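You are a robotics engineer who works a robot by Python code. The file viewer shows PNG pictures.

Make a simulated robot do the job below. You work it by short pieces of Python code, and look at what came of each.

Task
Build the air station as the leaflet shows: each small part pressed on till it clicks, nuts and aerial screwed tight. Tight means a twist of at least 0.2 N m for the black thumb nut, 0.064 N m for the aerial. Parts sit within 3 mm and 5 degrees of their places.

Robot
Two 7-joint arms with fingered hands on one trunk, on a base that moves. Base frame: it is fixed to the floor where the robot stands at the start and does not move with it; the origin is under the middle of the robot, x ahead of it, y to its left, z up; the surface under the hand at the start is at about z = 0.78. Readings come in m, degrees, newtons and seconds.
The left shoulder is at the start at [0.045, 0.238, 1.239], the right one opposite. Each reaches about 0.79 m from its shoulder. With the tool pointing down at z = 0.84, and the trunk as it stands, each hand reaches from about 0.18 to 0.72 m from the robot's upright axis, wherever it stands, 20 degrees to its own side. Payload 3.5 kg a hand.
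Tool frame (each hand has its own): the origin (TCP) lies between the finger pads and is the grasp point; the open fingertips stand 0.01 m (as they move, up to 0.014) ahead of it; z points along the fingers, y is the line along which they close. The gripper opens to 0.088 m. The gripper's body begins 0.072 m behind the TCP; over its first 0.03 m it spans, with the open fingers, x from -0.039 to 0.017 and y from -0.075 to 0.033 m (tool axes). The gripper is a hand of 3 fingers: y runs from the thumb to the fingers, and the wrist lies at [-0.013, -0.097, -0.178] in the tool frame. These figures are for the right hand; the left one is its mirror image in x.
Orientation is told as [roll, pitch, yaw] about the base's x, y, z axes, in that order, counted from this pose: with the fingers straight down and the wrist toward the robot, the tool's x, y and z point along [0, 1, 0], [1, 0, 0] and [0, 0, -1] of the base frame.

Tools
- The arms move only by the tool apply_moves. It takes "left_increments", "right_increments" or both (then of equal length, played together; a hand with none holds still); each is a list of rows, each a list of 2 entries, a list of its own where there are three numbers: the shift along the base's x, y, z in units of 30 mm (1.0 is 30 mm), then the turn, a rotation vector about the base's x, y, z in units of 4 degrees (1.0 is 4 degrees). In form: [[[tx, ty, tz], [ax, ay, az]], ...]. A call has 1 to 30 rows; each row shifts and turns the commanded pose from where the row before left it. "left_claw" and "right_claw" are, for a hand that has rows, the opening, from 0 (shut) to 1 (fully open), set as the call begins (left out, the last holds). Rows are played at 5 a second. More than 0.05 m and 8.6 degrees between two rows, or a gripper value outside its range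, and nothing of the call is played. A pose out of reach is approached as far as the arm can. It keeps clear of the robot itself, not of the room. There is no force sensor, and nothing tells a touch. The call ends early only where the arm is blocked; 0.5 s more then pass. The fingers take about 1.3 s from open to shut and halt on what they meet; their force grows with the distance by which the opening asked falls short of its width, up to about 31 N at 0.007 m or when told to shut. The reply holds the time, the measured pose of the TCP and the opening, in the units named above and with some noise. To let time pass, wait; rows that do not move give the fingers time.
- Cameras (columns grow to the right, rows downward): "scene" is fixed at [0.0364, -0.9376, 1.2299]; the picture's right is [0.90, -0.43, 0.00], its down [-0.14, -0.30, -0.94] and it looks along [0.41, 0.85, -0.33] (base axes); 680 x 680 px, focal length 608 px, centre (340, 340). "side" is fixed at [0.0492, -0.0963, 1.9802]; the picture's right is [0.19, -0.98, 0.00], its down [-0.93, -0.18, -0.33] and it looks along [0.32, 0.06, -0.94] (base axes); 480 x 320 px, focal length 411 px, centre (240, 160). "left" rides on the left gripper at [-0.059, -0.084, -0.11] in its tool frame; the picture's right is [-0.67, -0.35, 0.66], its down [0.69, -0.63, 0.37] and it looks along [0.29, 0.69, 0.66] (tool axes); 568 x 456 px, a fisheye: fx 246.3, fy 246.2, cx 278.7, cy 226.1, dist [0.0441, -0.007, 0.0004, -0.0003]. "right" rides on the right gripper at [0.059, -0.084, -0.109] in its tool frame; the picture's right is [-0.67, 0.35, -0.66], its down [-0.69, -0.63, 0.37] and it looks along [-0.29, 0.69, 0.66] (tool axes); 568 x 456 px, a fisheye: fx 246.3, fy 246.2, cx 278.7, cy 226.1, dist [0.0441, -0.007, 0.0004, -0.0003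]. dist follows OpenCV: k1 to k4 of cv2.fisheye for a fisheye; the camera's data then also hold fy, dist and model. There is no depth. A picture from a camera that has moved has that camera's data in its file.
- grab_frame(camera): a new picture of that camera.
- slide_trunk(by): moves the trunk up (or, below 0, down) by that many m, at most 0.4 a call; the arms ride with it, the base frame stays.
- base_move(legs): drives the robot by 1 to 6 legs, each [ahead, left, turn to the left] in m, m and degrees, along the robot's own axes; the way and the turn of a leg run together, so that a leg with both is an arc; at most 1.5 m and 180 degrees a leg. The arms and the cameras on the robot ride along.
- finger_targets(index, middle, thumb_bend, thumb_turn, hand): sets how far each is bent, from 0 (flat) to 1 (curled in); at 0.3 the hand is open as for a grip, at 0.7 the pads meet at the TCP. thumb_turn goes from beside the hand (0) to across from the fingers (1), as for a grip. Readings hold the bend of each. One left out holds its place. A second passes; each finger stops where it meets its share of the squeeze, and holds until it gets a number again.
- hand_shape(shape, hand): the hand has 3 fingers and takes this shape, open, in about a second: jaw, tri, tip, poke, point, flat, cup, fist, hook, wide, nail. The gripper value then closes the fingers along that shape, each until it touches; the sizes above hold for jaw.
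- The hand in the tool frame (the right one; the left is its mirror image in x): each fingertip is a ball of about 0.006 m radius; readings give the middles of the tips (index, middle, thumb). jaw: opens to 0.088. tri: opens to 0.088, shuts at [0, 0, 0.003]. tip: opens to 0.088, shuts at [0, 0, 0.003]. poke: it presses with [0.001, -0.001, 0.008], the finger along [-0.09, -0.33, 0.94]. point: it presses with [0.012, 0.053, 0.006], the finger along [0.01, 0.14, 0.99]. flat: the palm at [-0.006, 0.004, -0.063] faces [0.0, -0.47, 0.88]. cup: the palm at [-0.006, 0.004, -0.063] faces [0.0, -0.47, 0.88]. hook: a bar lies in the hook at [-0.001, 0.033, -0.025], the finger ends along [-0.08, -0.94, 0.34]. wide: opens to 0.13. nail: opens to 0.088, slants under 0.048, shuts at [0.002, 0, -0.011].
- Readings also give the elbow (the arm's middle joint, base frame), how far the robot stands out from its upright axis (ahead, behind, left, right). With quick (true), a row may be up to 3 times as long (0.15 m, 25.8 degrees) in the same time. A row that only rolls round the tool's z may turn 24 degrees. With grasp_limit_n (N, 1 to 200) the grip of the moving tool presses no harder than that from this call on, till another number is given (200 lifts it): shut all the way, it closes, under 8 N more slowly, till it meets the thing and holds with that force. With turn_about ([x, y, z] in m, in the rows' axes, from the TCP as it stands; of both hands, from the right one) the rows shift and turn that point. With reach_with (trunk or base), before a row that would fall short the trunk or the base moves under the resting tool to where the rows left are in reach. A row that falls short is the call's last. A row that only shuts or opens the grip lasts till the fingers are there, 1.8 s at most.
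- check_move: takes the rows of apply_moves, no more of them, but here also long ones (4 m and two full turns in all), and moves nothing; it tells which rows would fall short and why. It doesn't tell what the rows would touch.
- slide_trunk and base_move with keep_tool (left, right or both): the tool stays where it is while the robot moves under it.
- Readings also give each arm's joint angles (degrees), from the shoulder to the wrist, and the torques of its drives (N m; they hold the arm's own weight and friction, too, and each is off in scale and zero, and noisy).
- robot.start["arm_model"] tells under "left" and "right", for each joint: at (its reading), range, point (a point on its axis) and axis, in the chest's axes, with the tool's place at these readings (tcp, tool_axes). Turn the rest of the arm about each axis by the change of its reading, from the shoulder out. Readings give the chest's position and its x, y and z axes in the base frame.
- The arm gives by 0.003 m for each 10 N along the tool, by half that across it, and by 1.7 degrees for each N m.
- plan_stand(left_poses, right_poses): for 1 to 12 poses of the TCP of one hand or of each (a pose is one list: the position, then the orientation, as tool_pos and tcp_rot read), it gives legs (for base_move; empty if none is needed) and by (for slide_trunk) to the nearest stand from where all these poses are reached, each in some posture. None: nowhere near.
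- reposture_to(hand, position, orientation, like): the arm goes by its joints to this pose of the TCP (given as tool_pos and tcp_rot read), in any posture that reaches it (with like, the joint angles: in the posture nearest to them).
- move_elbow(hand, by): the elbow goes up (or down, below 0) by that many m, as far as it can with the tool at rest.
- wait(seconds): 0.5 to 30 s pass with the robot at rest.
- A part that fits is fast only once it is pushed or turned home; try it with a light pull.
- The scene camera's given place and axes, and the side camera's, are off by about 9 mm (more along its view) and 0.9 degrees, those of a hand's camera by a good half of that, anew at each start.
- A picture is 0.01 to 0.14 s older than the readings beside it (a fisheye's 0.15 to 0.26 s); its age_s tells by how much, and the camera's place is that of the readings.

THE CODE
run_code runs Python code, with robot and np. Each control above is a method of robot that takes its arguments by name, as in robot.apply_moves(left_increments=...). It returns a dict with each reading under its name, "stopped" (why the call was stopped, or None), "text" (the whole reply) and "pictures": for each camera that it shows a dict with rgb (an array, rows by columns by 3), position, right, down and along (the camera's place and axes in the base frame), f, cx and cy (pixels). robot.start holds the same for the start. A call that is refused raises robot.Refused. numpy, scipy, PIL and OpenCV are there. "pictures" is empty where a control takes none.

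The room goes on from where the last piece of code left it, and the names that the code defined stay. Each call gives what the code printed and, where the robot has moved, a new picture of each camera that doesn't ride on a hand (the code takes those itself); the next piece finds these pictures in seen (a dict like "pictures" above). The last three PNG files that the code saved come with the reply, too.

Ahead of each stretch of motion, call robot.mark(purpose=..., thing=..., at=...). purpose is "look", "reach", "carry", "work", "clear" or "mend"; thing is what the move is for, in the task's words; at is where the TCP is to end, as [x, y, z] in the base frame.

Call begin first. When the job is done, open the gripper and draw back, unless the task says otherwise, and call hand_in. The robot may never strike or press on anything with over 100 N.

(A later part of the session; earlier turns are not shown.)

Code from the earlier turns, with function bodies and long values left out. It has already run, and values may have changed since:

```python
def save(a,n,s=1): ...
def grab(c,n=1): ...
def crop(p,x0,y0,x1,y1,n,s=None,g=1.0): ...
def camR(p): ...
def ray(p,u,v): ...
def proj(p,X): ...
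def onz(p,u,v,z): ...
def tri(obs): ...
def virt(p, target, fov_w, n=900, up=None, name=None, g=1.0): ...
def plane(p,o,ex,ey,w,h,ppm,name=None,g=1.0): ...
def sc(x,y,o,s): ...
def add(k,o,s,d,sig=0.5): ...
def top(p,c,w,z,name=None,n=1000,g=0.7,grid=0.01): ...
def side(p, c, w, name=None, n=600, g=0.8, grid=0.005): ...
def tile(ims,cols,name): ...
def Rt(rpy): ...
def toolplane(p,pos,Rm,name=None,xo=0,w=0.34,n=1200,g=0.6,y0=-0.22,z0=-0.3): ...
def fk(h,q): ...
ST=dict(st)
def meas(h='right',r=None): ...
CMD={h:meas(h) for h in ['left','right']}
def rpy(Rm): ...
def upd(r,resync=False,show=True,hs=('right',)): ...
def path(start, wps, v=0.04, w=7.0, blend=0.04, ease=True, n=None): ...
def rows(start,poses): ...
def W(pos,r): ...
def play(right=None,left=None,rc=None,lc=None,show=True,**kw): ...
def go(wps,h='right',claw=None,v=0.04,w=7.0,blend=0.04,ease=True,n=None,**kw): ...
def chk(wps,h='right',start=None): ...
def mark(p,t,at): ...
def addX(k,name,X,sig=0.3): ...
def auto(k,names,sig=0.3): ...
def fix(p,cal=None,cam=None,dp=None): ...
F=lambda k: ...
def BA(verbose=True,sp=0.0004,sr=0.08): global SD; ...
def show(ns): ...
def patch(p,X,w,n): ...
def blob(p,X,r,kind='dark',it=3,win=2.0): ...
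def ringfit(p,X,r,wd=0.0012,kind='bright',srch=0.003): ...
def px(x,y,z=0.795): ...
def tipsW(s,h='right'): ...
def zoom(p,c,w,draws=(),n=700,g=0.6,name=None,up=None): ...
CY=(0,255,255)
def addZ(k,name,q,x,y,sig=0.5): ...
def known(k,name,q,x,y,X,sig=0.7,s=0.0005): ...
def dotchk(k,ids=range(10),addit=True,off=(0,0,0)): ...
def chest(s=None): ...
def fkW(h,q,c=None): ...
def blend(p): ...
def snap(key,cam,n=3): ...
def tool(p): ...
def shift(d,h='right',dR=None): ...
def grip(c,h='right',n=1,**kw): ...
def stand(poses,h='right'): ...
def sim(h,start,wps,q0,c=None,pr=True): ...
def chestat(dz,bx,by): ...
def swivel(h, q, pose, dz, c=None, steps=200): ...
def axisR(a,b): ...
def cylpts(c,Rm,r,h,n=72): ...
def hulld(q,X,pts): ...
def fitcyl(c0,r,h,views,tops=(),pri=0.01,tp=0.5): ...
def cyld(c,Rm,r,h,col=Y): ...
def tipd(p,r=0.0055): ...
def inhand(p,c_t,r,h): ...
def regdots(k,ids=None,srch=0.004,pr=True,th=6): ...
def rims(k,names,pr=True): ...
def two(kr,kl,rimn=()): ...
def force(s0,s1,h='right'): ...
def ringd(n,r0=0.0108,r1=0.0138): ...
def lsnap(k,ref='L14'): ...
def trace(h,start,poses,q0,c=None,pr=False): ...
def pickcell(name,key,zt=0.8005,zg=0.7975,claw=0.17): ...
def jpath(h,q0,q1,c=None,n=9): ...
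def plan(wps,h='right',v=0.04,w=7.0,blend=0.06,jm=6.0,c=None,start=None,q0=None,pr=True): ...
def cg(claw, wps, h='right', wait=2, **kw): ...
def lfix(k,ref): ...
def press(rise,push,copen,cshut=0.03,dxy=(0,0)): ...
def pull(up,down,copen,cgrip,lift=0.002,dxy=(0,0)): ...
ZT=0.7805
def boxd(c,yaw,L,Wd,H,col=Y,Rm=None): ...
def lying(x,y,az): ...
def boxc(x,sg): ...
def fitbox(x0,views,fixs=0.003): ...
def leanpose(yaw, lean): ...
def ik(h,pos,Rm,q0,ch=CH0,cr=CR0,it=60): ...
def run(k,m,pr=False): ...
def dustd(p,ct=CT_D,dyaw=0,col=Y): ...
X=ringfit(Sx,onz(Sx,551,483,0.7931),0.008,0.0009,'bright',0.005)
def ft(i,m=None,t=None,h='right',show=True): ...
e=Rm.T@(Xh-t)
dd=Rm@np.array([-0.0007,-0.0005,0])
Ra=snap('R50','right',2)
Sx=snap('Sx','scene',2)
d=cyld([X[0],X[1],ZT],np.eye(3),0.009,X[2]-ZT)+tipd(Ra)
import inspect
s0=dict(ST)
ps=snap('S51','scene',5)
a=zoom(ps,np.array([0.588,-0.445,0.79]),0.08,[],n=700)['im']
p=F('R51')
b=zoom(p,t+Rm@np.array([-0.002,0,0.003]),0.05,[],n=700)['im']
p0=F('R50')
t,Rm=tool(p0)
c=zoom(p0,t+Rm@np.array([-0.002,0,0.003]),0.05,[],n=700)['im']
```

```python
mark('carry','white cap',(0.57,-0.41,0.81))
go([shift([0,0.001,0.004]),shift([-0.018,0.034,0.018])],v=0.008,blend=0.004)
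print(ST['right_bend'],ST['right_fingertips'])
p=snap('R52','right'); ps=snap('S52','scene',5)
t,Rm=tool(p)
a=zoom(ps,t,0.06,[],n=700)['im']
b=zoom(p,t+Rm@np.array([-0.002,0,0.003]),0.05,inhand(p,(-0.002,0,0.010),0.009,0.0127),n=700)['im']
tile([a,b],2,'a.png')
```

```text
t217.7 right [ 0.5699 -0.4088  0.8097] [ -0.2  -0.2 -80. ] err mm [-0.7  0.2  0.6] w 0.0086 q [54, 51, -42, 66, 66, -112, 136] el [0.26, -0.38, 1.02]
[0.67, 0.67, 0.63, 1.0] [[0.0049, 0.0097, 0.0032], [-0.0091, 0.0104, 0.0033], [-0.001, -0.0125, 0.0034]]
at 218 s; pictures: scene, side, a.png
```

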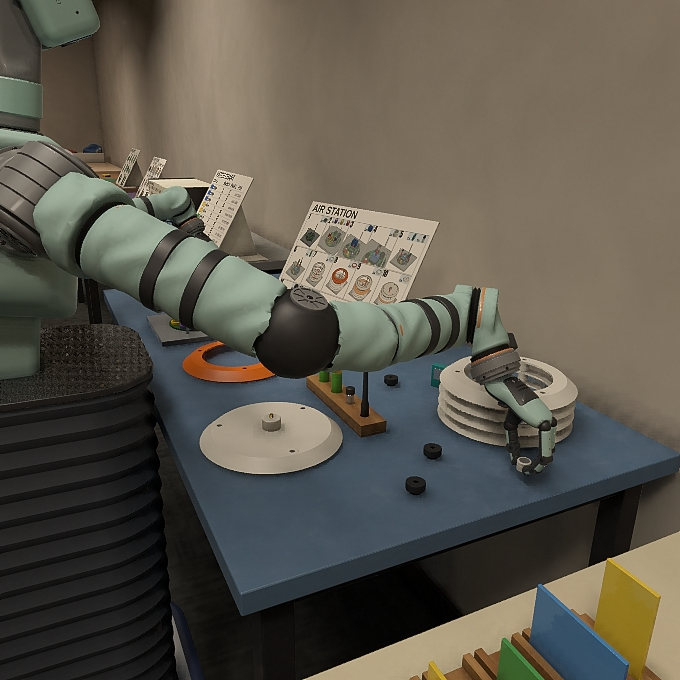

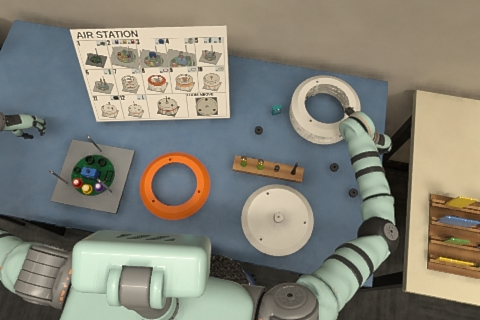

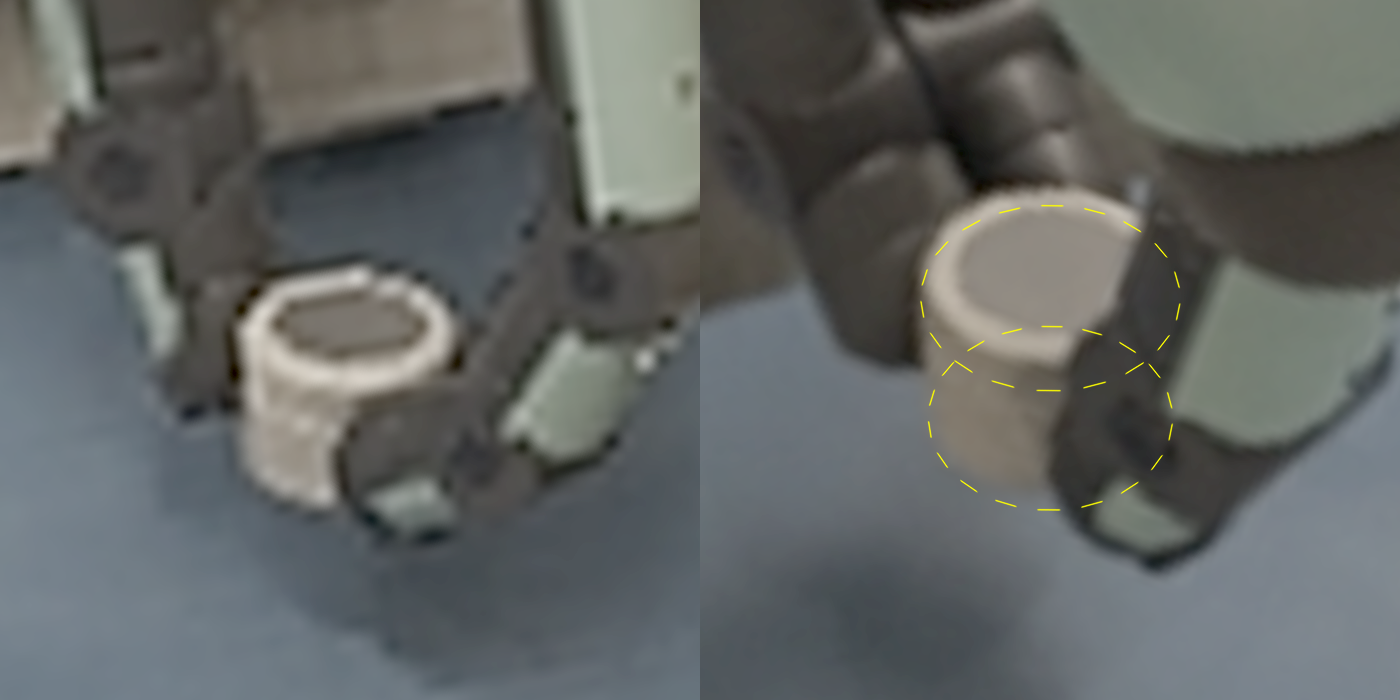

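```python
print({k:ST[k] for k in ST if 'base' in k or 'chest' in k or 'trunk' in k})
wps=[W((0.555,-0.40,0.90),[0,0,-75]),W((0.46,-0.25,0.96),[0,0,-40])]
P=plan(wps); q1=plan.q
c0=chest(ST); c1=(c0[0]+np.array([-0.045,0.21,0]),c0[1])
st=(P[-1][0]+np.array([-0.045,0.21,0]),P[-1][1])
P2=plan([W((0.40,0.25,0.96),[0,0,-10]),W((0.336,0.40,0.945),[0,0,5])],c=c1,start=st,q0=q1)
P3=plan([W((0.336,0.40,0.85),[0,0,5])],c=c1,start=P2[-1],q0=plan.q)
```

```text
{'trunk travel left (down, up)': [-0.217, 0.238], 'chest position': [-0.0013, 0.04, 1.1394], 'chest axes': [[0.9881, -0.0035, -0.1535], [0.0035, 1.0, -0.0007], [0.1535, 0.0002, 0.9882]]}
rows 13 q2 max 67 q range [52, 51, -42, 66, 66, -139, 136] [55, 67, -36, 124, 98, -112, 146] end [55, 67, -37, 124, 98, -139, 146] ikerr 0.0001 elbow z min 1.02 end el [ 0.23 -0.44  1.08]
rows 14 q2 max 67 q range [55, 4, -65, 98, 87, -145, 142] [85, 67, -37, 126, 103, -136, 157] end [85, 4, -65, 98, 87, -136, 142] ikerr 0.0000 elbow z min 1.07 end el [0.29 0.1  1.07]
rows 6 q2 max 4 q range [76, 3, -74, 93, 69, -136, 134] [85, 4, -65, 98, 87, -121, 142] end [76, 3, -74, 93, 69, -121, 134] ikerr 0.0000 elbow z min 1.02 end el [0.27 0.09 1.02]
at 218 s; pictures: none, as the robot has not moved
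```

```python
mark('carry','white cap',(0.336,0.40,0.93))
play(right=P)
r=upd(robot.base_move(legs=[[-0.045,0.21,0]],keep_tool='left'),resync=True,hs=('right','left'))
print([l for l in r['text'].split('\n') if 'base' in l.lower()][:3], ST['chest position'], ST['right_bend'])
p=snap('R53','right'); t,Rm=tool(p)
zoom(p,t+Rm@np.array([-0.002,0,0.003]),0.05,inhand(p,(-0.002,0,0.010),0.009,0.0127),n=600,name='a.png'); save(p['rgb'],'b.png')
P2=plan([W((0.40,0.25,0.96),[0,0,-10]),W((0.336,0.40,0.945),[0,0,5])])
```

```text
t220.8 right [ 0.4608 -0.2495  0.9596] [ -0.3  -0.3 -39.9] err mm [ 0.8  0.5 -0.4] w 0.0085 q [55, 67, -38, 125, 99, -139, 147] el [0.23, -0.44, 1.08]
t225.5 right [ 0.4163 -0.046   0.9598] [ -0.3  -0.3 -40. ] err mm [0. 0. 0.] w 0.0085 q [55, 67, -38, 125, 99, -139, 146] el [0.18, -0.23, 1.09]
t225.5 left [0.4112 0.5769 0.8517] [ -0.2   0.  -50.2] err mm [0. 0. 0.] w 0.0173 q [20, 58, -5, 103, 103, -84, -7] el [0.08, 0.73, 0.98]
[] [-0.0454, 0.2479, 1.1396] [0.67, 0.67, 0.63, 1.0]
rows 14 q2 max 67 q range [55, 4, -65, 97, 87, -145, 142] [86, 67, -38, 126, 103, -135, 157] end [86, 4, -65, 97, 87, -135, 142] ikerr 0.0000 elbow z min 1.07 end el [0.29 0.1  1.07]
at 226 s; pictures: scene, side, a.png, b.png
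```

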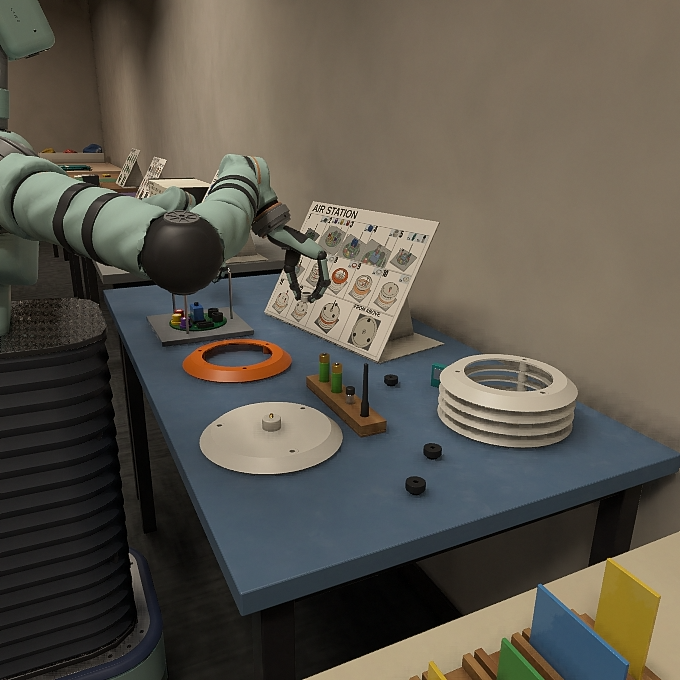

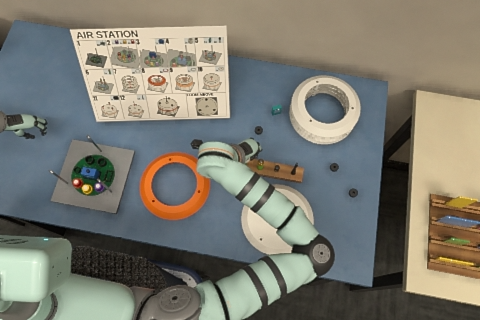

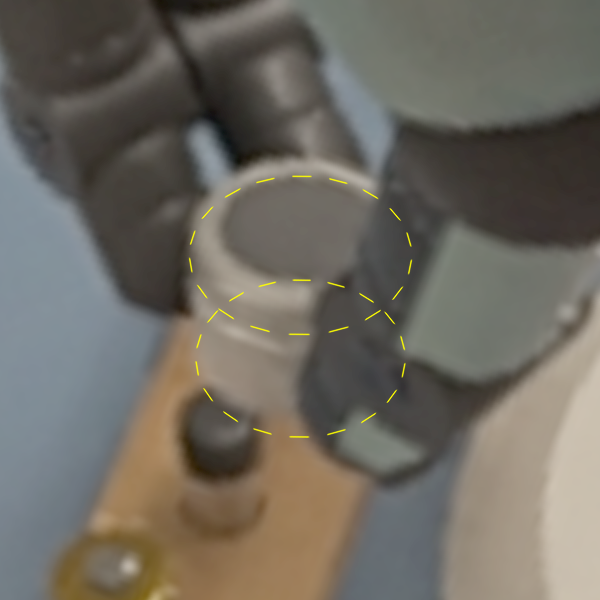

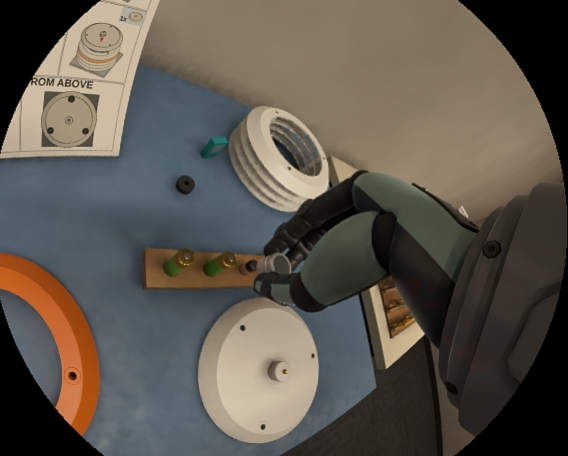

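```python
P2=plan([W((0.40,0.25,0.96),[0,0,-10]),W((0.336,0.40,0.945),[0,0,5])])
play(right=P2)
pr,pl=two('R54','L45')
t,Rm=tool(pr)
a=zoom(pr,t+Rm@np.array([-0.002,0,0.003]),0.05,inhand(pr,(-0.002,0,0.010),0.009,0.0127),n=600)['im']
b=zoom(pl,t+Rm@np.array([-0.002,0,0.003]),0.06,inhand(pr,(-0.002,0,0.010),0.009,0.0127),n=600)['im']
tile([a,b],2,'a.png'); tile([pr['rgb'],pl['rgb']],2,'b.png'); print(ST['right_bend'],t)
```

```text
rows 14 q2 max 67 q range [55, 4, -65, 97, 87, -145, 142] [86, 67, -38, 126, 103, -135, 157] end [86, 4, -65, 97, 87, -135, 142] ikerr 0.0000 elbow z min 1.07 end el [0.29 0.1  1.07]
t228.9 right [0.3357 0.3991 0.944 ] [0.  0.  4.8] err mm [-0.3 -0.9 -1. ] w 0.0081 q [90, 5, -68, 97, 89, -130, 143] el [0.3, 0.1, 1.1]
R54 7 dots [-0.6143 -0.6429]
L45 10 dots [ 0.29 -0.15]
[0.67, 0.67, 0.63, 1.0] [0.3359 0.4003 0.9451]
at 229 s; pictures: scene, side, a.png, b.png
```

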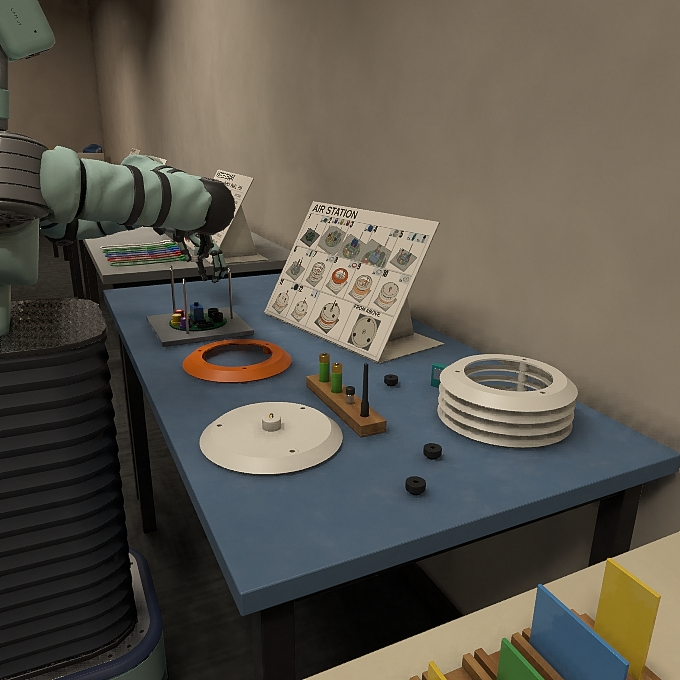

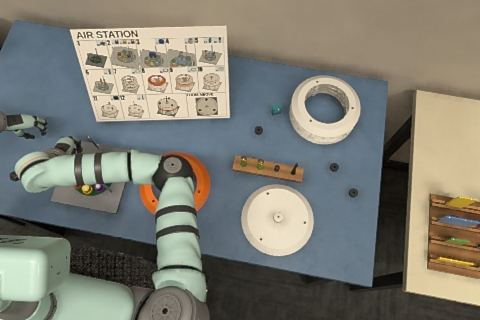

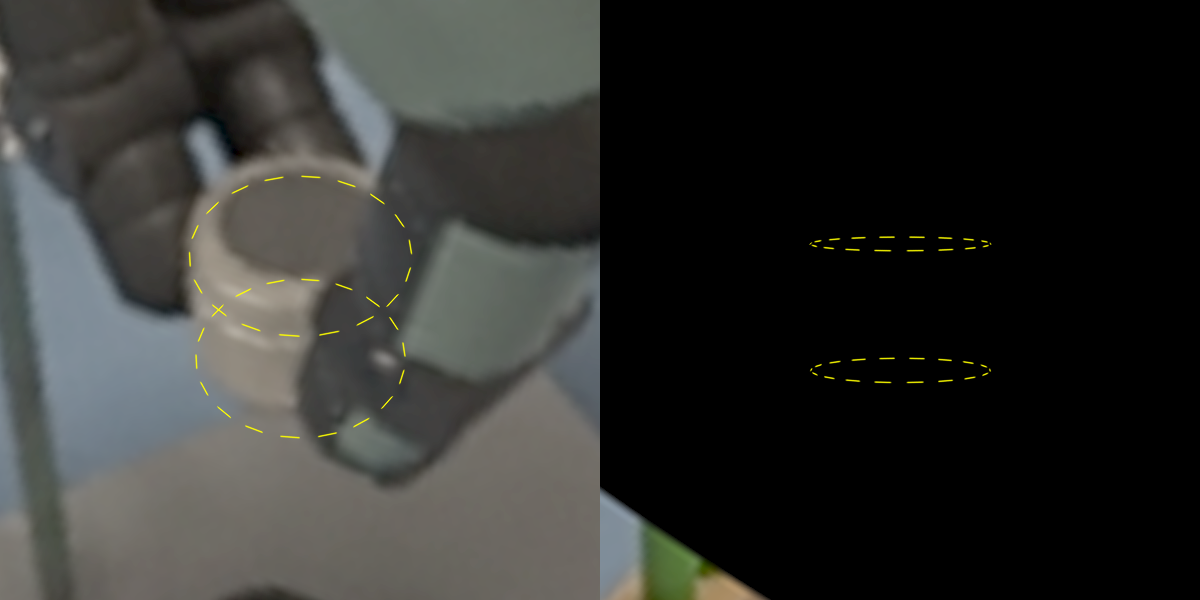

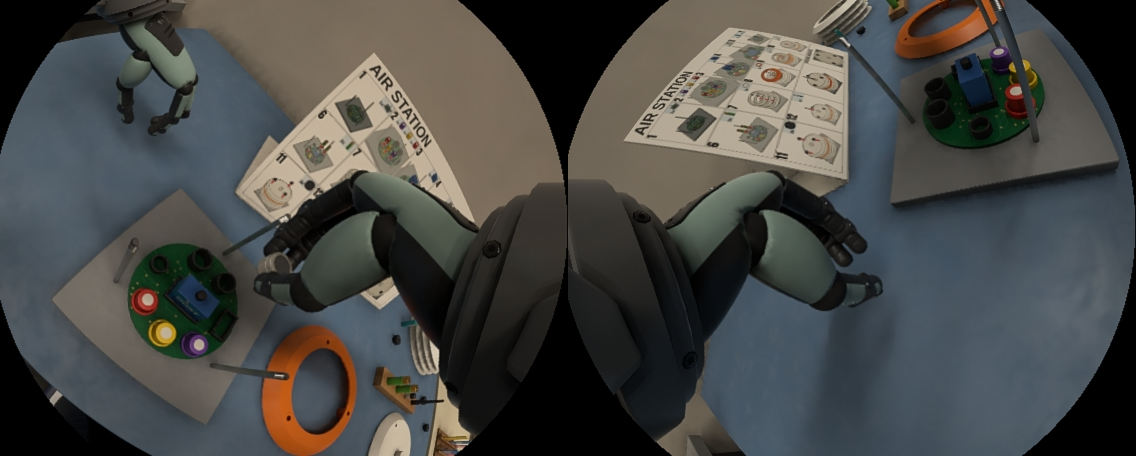

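```python
go([W((0.336,0.40,0.862),[0,0,5])],v=0.025)
snap('R55','right'); pl=lsnap('L46','L45') 
o=regdots('R55',pr=False); print(len(o)); BA(sp=0.0006,verbose=False)
pr=F('R55'); pl=F('L46'); t,Rm=tool(pr); print(t)
NZ=np.array([0.3352,0.3999,0.8325])
d=inhand(pr,(-0.002,0,0.010),0.009,0.0127)+cyld(NZ,np.eye(3),0.00475,0.008,CY)
qa=zoom(pr,t+[0,0,-0.010],0.06,d,n=750); qb=zoom(pl,t+[0,0,-0.010],0.06,d,n=750)
tile([qa['im'],qb['im']],2,'a.png')
```

```text
t230.5 right [0.3362 0.4008 0.8606] [0.1 0.  4.8] err mm [ 0.2  0.8 -1.4] w 0.0081 q [81, 3, -76, 94, 73, -120, 137] el [0.28, 0.1, 1.04]
1
[0.3361 0.4005 0.8604]
at 230 s; pictures: scene, side, a.png
```

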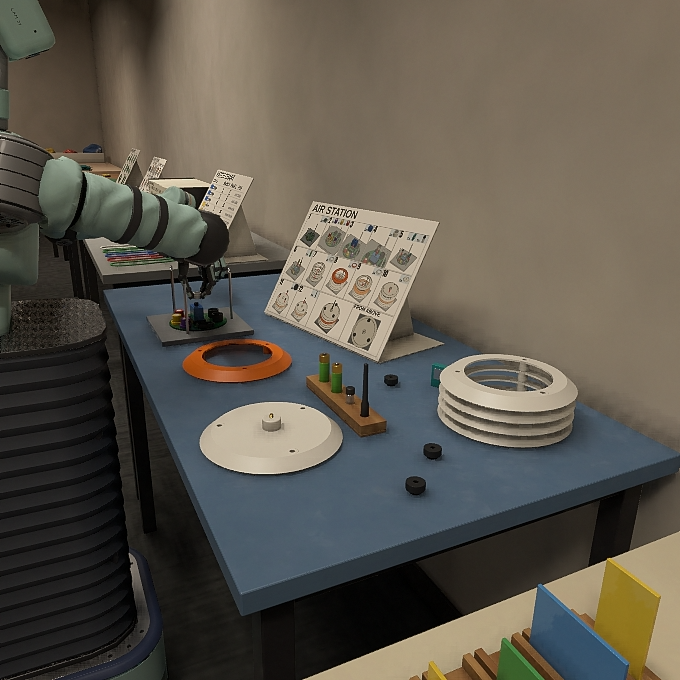

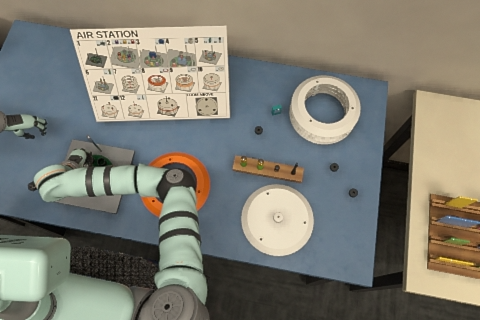

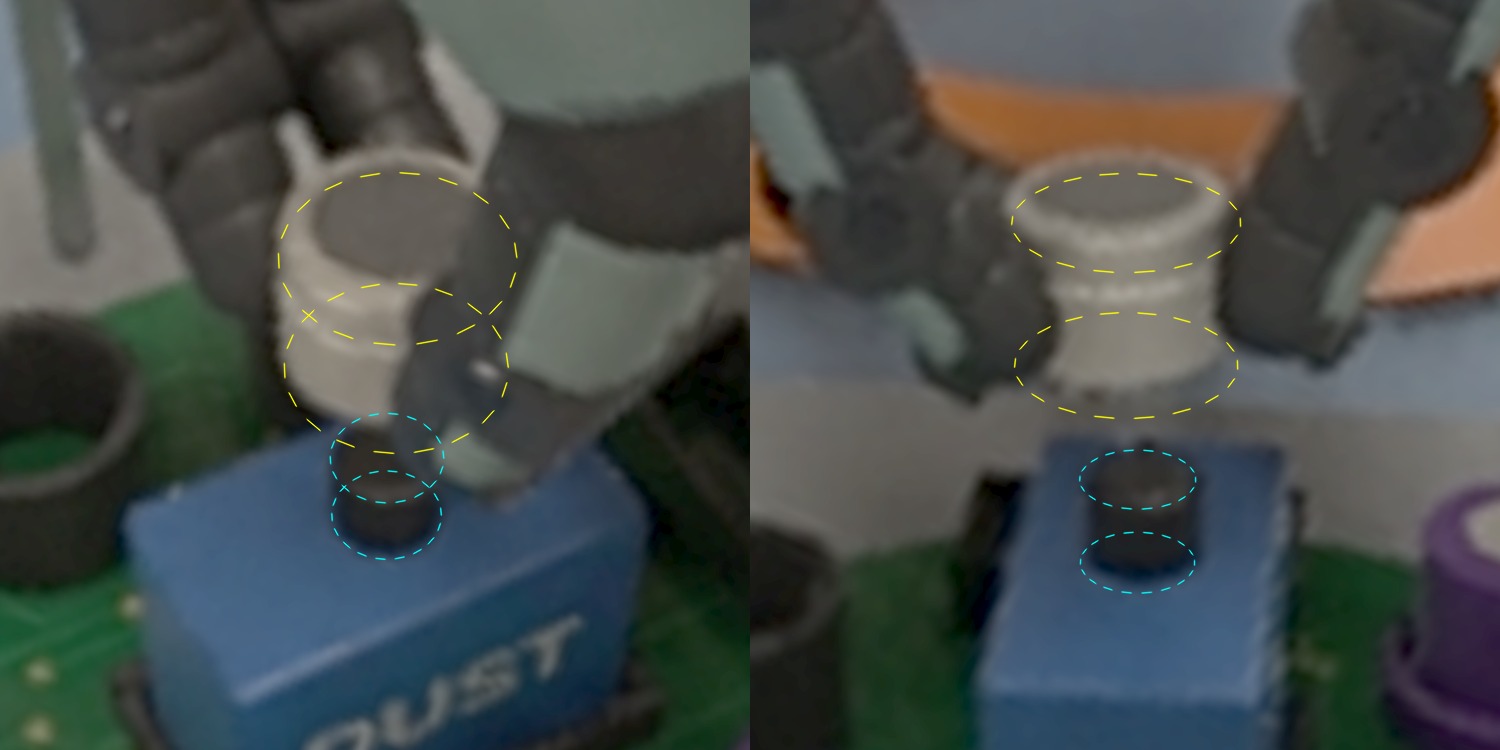

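```python
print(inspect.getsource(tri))
def tri2(pairs):
    A=np.zeros((3,3)); b=np.zeros(3)
    for q,uv in pairs:
        d=ray(q,np.array(uv,float)); d=d/np.linalg.norm(d); M=np.eye(3)-np.outer(d,d); A+=M; b+=M@q['position']
    X=np.linalg.solve(A,b); return X,[ (proj(q,X)-np.array(uv)).round(1) for q,uv in pairs]
print(ray(qa,np.array([399.,223])))
ct,e=tri2([(qa,(399,223)),(qb,(369,192))]); print('cap top',ct,e, (ct-t)@Rm)
nz,e=tri2([(qa,(386,505)),(qb,(393,550))]); print('nozzle base',nz,e)
nt,e=tri2([(qa,(386,455)),(qb,(393,470))]); print('nozzle top',nt,e)
```

```text
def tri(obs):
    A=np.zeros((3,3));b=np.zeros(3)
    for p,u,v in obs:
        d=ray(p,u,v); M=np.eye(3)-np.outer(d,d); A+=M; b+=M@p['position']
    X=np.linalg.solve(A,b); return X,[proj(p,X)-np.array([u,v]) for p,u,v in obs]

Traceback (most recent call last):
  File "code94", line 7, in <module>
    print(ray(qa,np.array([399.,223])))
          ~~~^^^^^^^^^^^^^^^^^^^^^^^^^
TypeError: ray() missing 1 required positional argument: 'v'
at 230 s; pictures: none, as the robot has not moved
```

```python
ct,e=tri([(qa,399,223),(qb,369,192)]); print('cap top',ct,e, (ct-t)@Rm)
nz,e=tri([(qa,386,505),(qb,393,550)]); print('nozzle base',nz,e)
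nt,e=tri([(qa,386,455),(qb,393,470)]); print('nozzle top',nt,e)
d=cyld(ct-[0,0,0.0127],np.eye(3),0.0083,0.0127)+cyld(nz,np.eye(3),0.0045,0.0072,CY)
qa=zoom(pr,t+[0,0,-0.010],0.06,d,n=750); qb=zoom(pl,t+[0,0,-0.010],0.06,d,n=750)
tile([qa['im'],qb['im']],2,'a.png')
```

```text
cap top [0.337  0.398  0.8654] [array([0.1777, 1.9611]), array([-1.1894, -1.4539])] [-0.0026  0.0006 -0.005 ]
nozzle base [0.3348 0.4001 0.834 ] [array([0.2392, 2.5193]), array([-1.8671, -1.8493])]
nozzle top [0.3347 0.4002 0.8415] [array([-0.0087, -0.0898]), array([0.0643, 0.0657])]
at 230 s; pictures: a.png
```

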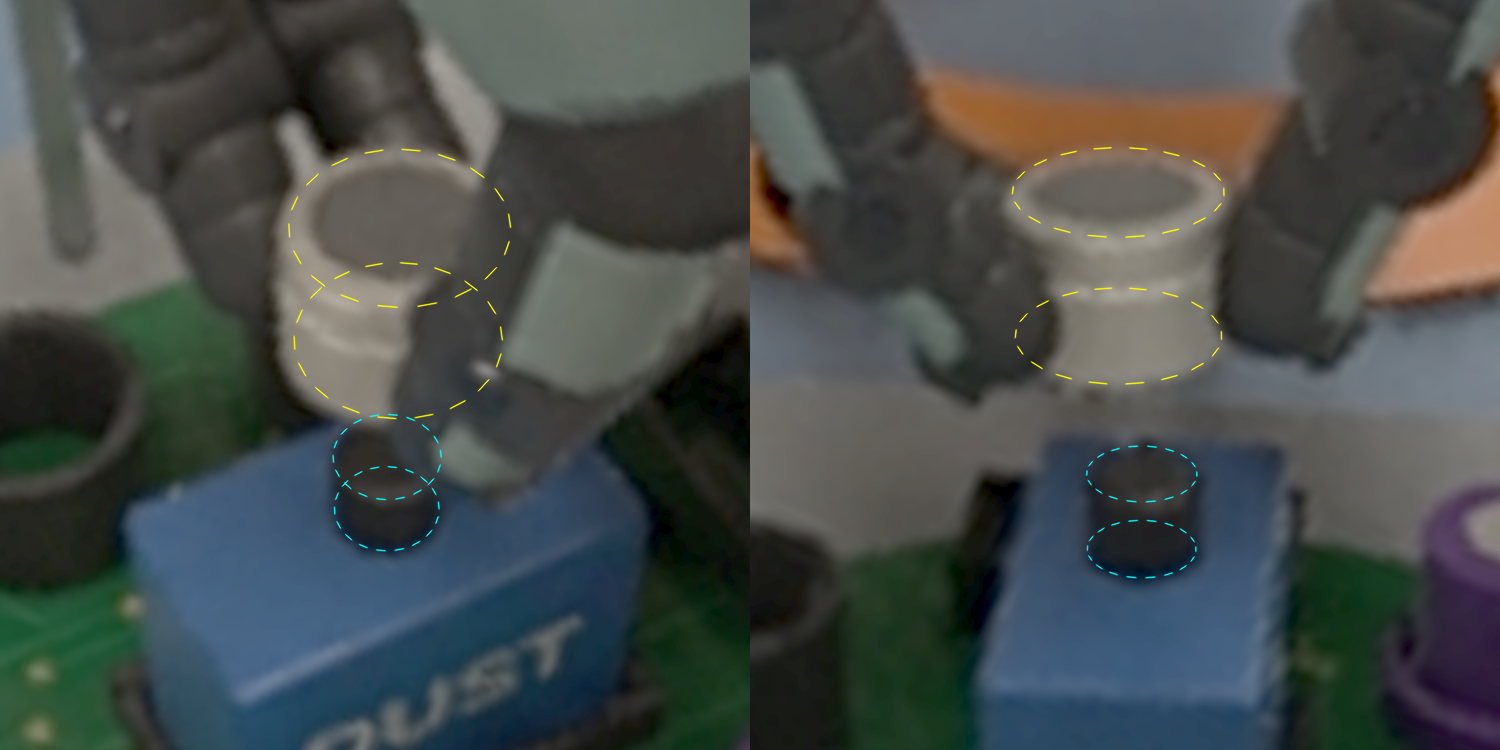

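```python
go([shift([-0.0022,0.0017,-0.008])],v=0.004,ease=False)
snap('R56','right'); pl=lsnap('L47','L45'); pr=F('R56'); t,Rm=tool(pr)
cc=nt*[1,1,0]+[0,0,ct[2]-0.008]
d=cyld(cc-[0,0,0.0127],np.eye(3),0.009,0.0127)+cyld(nz,np.eye(3),0.0045,0.0072,CY)
qa=zoom(pr,nt+[0,0,0.005],0.05,d,n=750); qb=zoom(pl,nt+[0,0,0.005],0.05,d,n=750)
tile([qa['im'],qb['im']],2,'a.png')
```

```text
t231.4 right [0.3333 0.403  0.854 ] [0.  0.  4.8] err mm [-0.5  1.3  0. ] w 0.0081 q [81, 3, -77, 93, 72, -119, 137] el [0.28, 0.09, 1.04]
at 231 s; pictures: scene, side, a.png
```

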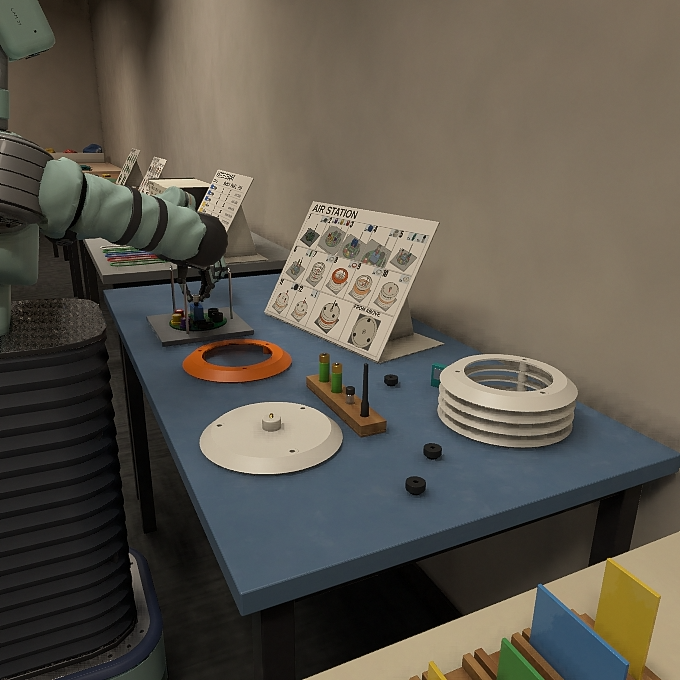

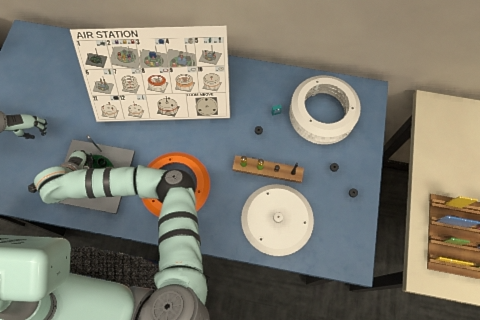

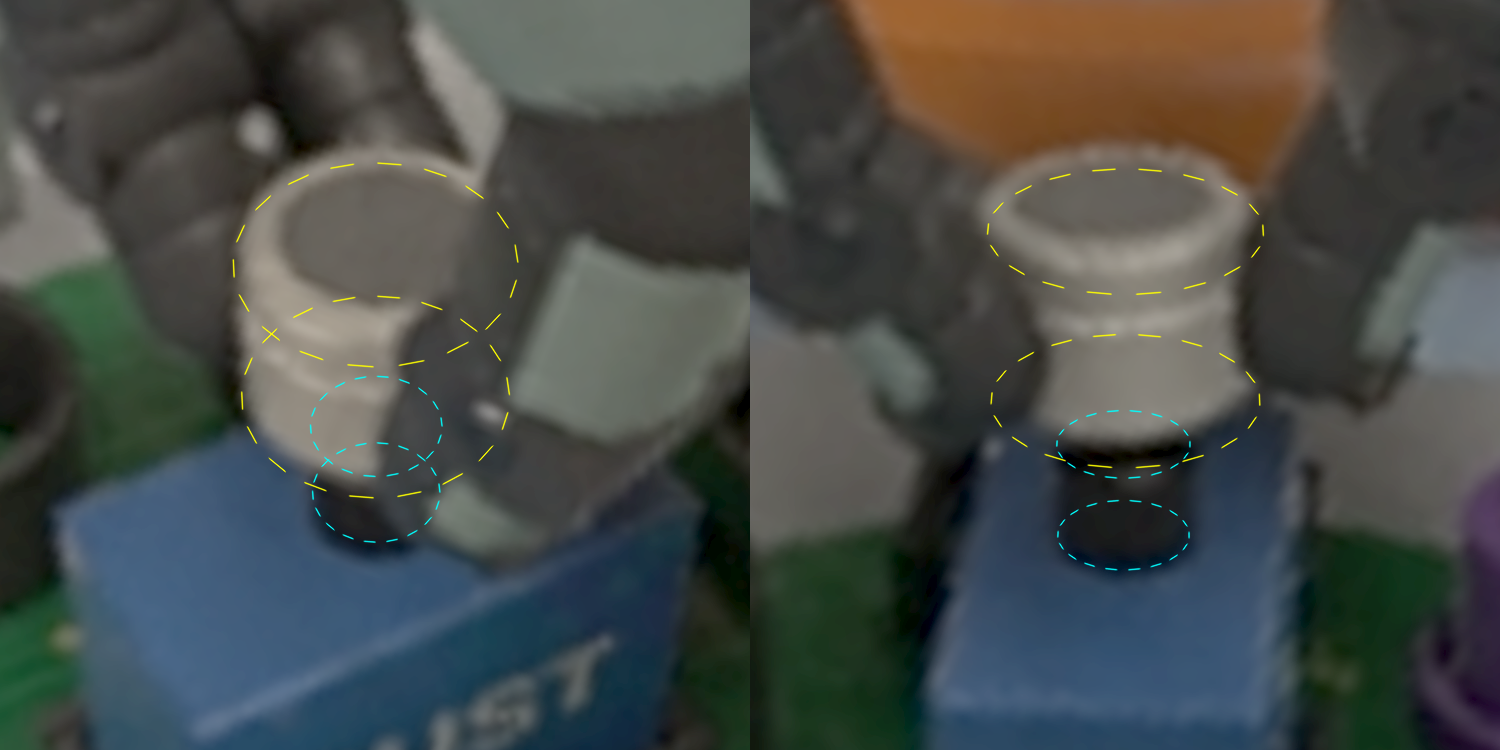

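```python
s0=dict(ST)
go([shift([0,0,-0.0105])],v=0.003,ease=False); print(force(s0,ST).round(1),ST['right_bend'])
snap('R57','right'); pl=lsnap('L48','L45'); pr=F('R57'); t,Rm=tool(pr)
d=cyld(nz,np.eye(3),0.009,0.0127)
qa=zoom(pr,nt,0.05,d,n=750); qb=zoom(pl,nt,0.05,d,n=750)
tile([qa['im'],qb['im']],2,'a.png')
```

```text
t232.6 right [0.3334 0.4016 0.8443] [0.1 0.  4.8] err mm [-0.4 -0.1  0.8] w 0.0081 q [80, 2, -78, 92, 71, -118, 137] el [0.28, 0.1, 1.03]
[ 2.3  2.1 -1.2] [0.67, 0.67, 0.63, 1.0]
at 233 s; pictures: scene, side, a.png
```

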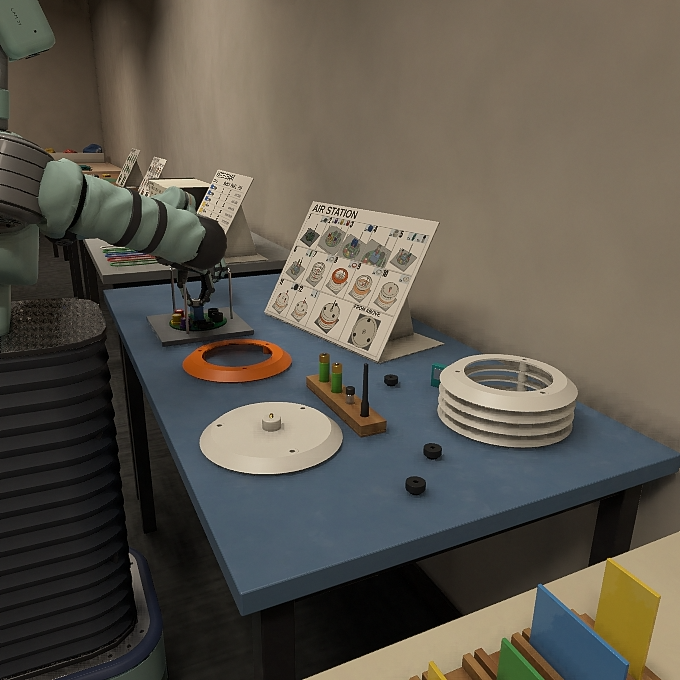

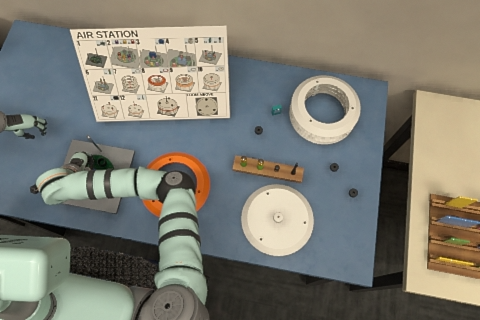

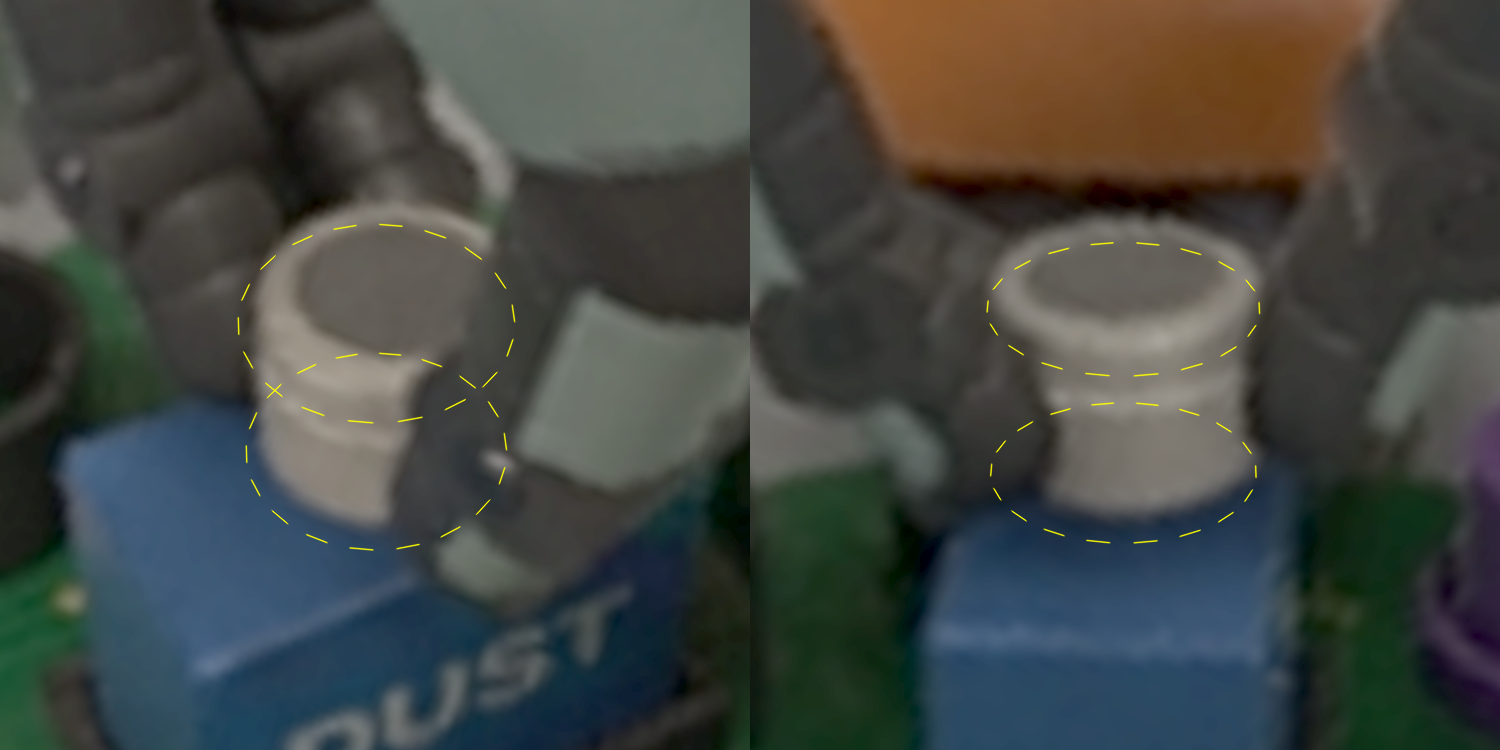

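```python
mark('work','white cap',CMD['right'][0]+[0,0,0.003])
f=press(0.0165,0.012,0.27,cshut=0.02,dxy=(-0.0005,-0.0005))
lsnap('L49','L45'); snap('R58','right')
l0=lfix('Lp0','L45'); l1=F('L49')
d=cyld(nz,np.eye(3),0.009,0.0127)
tile([zoom(l0,nt,0.05,d,n=750)['im'],zoom(l1,nt,0.05,d,n=750)['im']],2,'a.png')
```

```text
t236.5 right [0.3349 0.4035 0.8558] [ 0.3 -0.3  4.8] err mm [1.6 2.3 7.8] w 0.0022 q [81, 3, -76, 93, 72, -119, 137] el [0.28, 0.1, 1.04]
press force [ 1.6  1.4 16.6] [0.71, 0.7, 0.7, 1.0]
at 237 s; pictures: scene, side, a.png
```

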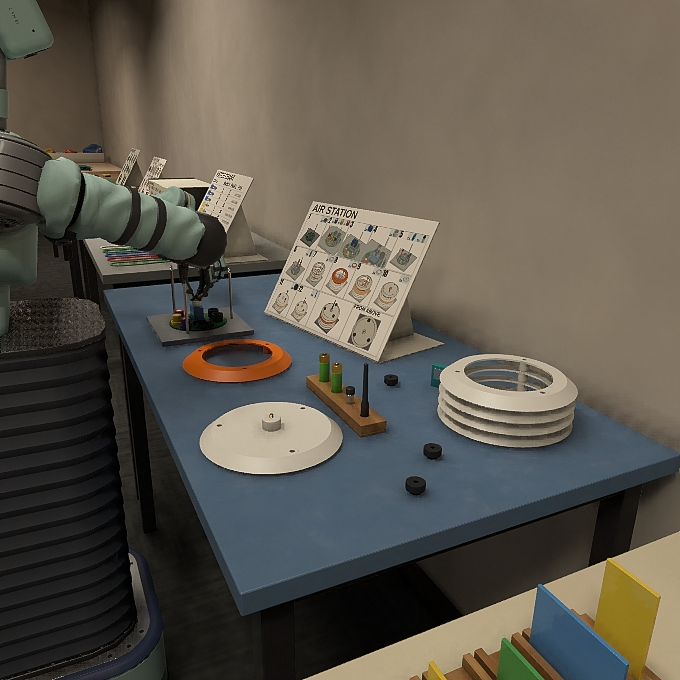

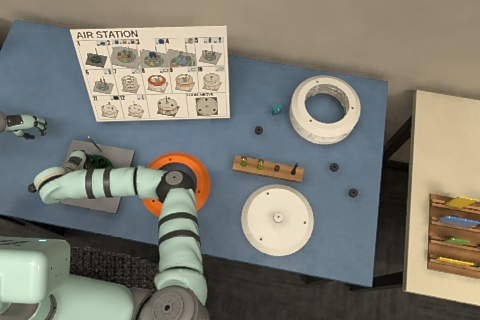

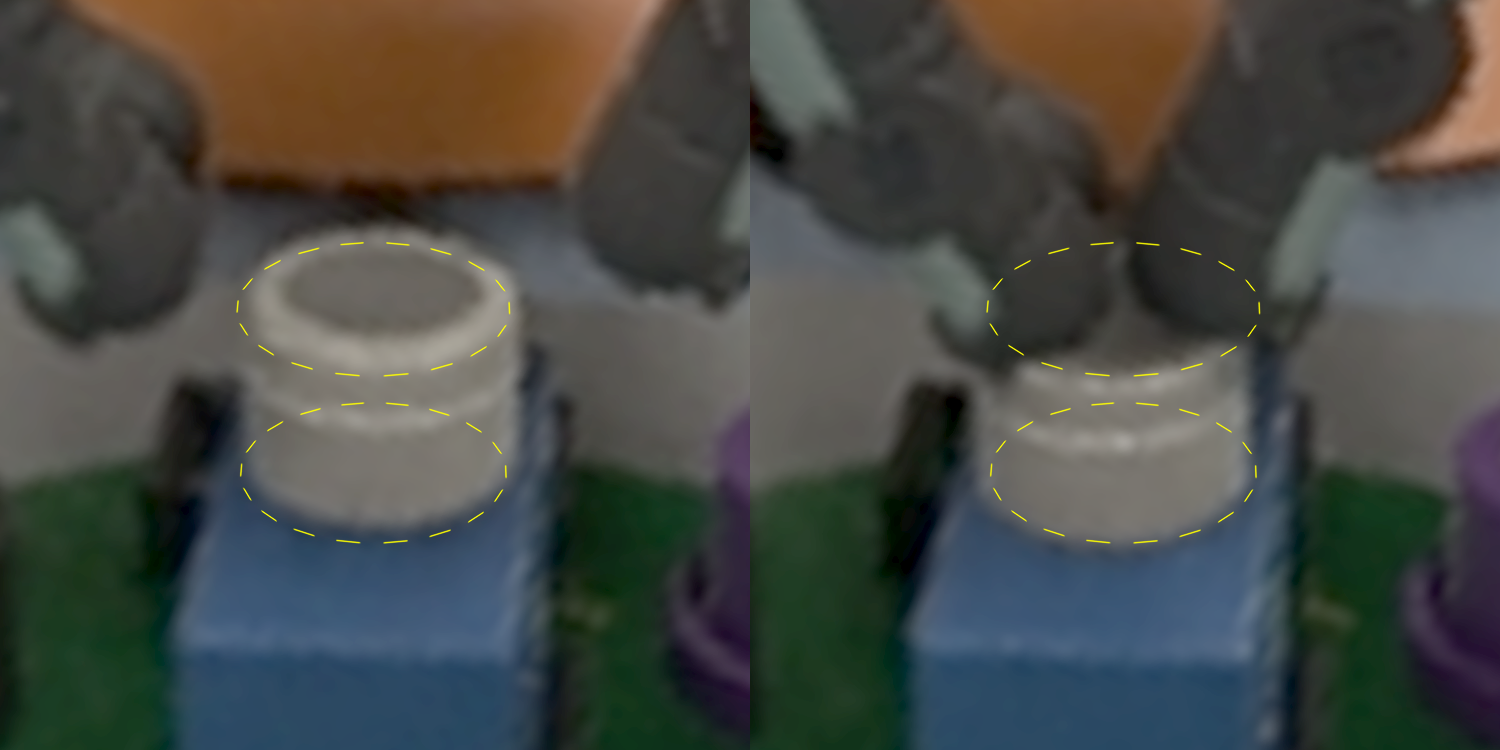

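```python
go([shift([0,0,0.011])],v=0.007,ease=False,show=False)
cg(0.24,[shift([0.0005,0,-0.0145])],wait=1,v=0.008,ease=False); s0=dict(ST); snap('Lp1','left',2)
ft(0.65); snap('Lp2','left',2); print('grip',force(s0,ST).round(1))
go([shift([0,0,0.002])],v=0.001,ease=False); print('pull',force(s0,ST).round(1),ST['right_bend']); snap('Lp3','left',2)
tile([zoom(lfix(k,'L45'),nt,0.05,d,n=500)['im'] for k in ['Lp1','Lp2','Lp3']],3,'a.png')
```

```text
t238.8 right [0.3338 0.4021 0.8449] [0.1 0.1 4.8] err mm [-0.   0.9  0.4] w 0.0196 q [80, 2, -77, 92, 71, -118, 137] el [0.28, 0.09, 1.03]
t240.0 bend [0.64, 0.64, 0.65, 1.0] [[0.0067, 0.0108, 0.0031], [-0.0091, 0.0122, 0.0047], [0.0, -0.0133, 0.003]] 0.0097
grip [-2.5 -1.3  1.6]
t240.9 right [0.3331 0.402  0.8459] [0.1 0.1 4.8] err mm [-0.7  0.8 -0.6] w 0.0115 q [80, 2, -77, 92, 71, -118, 137] el [0.28, 0.09, 1.03]
pull [-2.4 -0.1 -0.3] [0.64, 0.65, 0.67, 1.0]
at 241 s; pictures: scene, side, a.png
```

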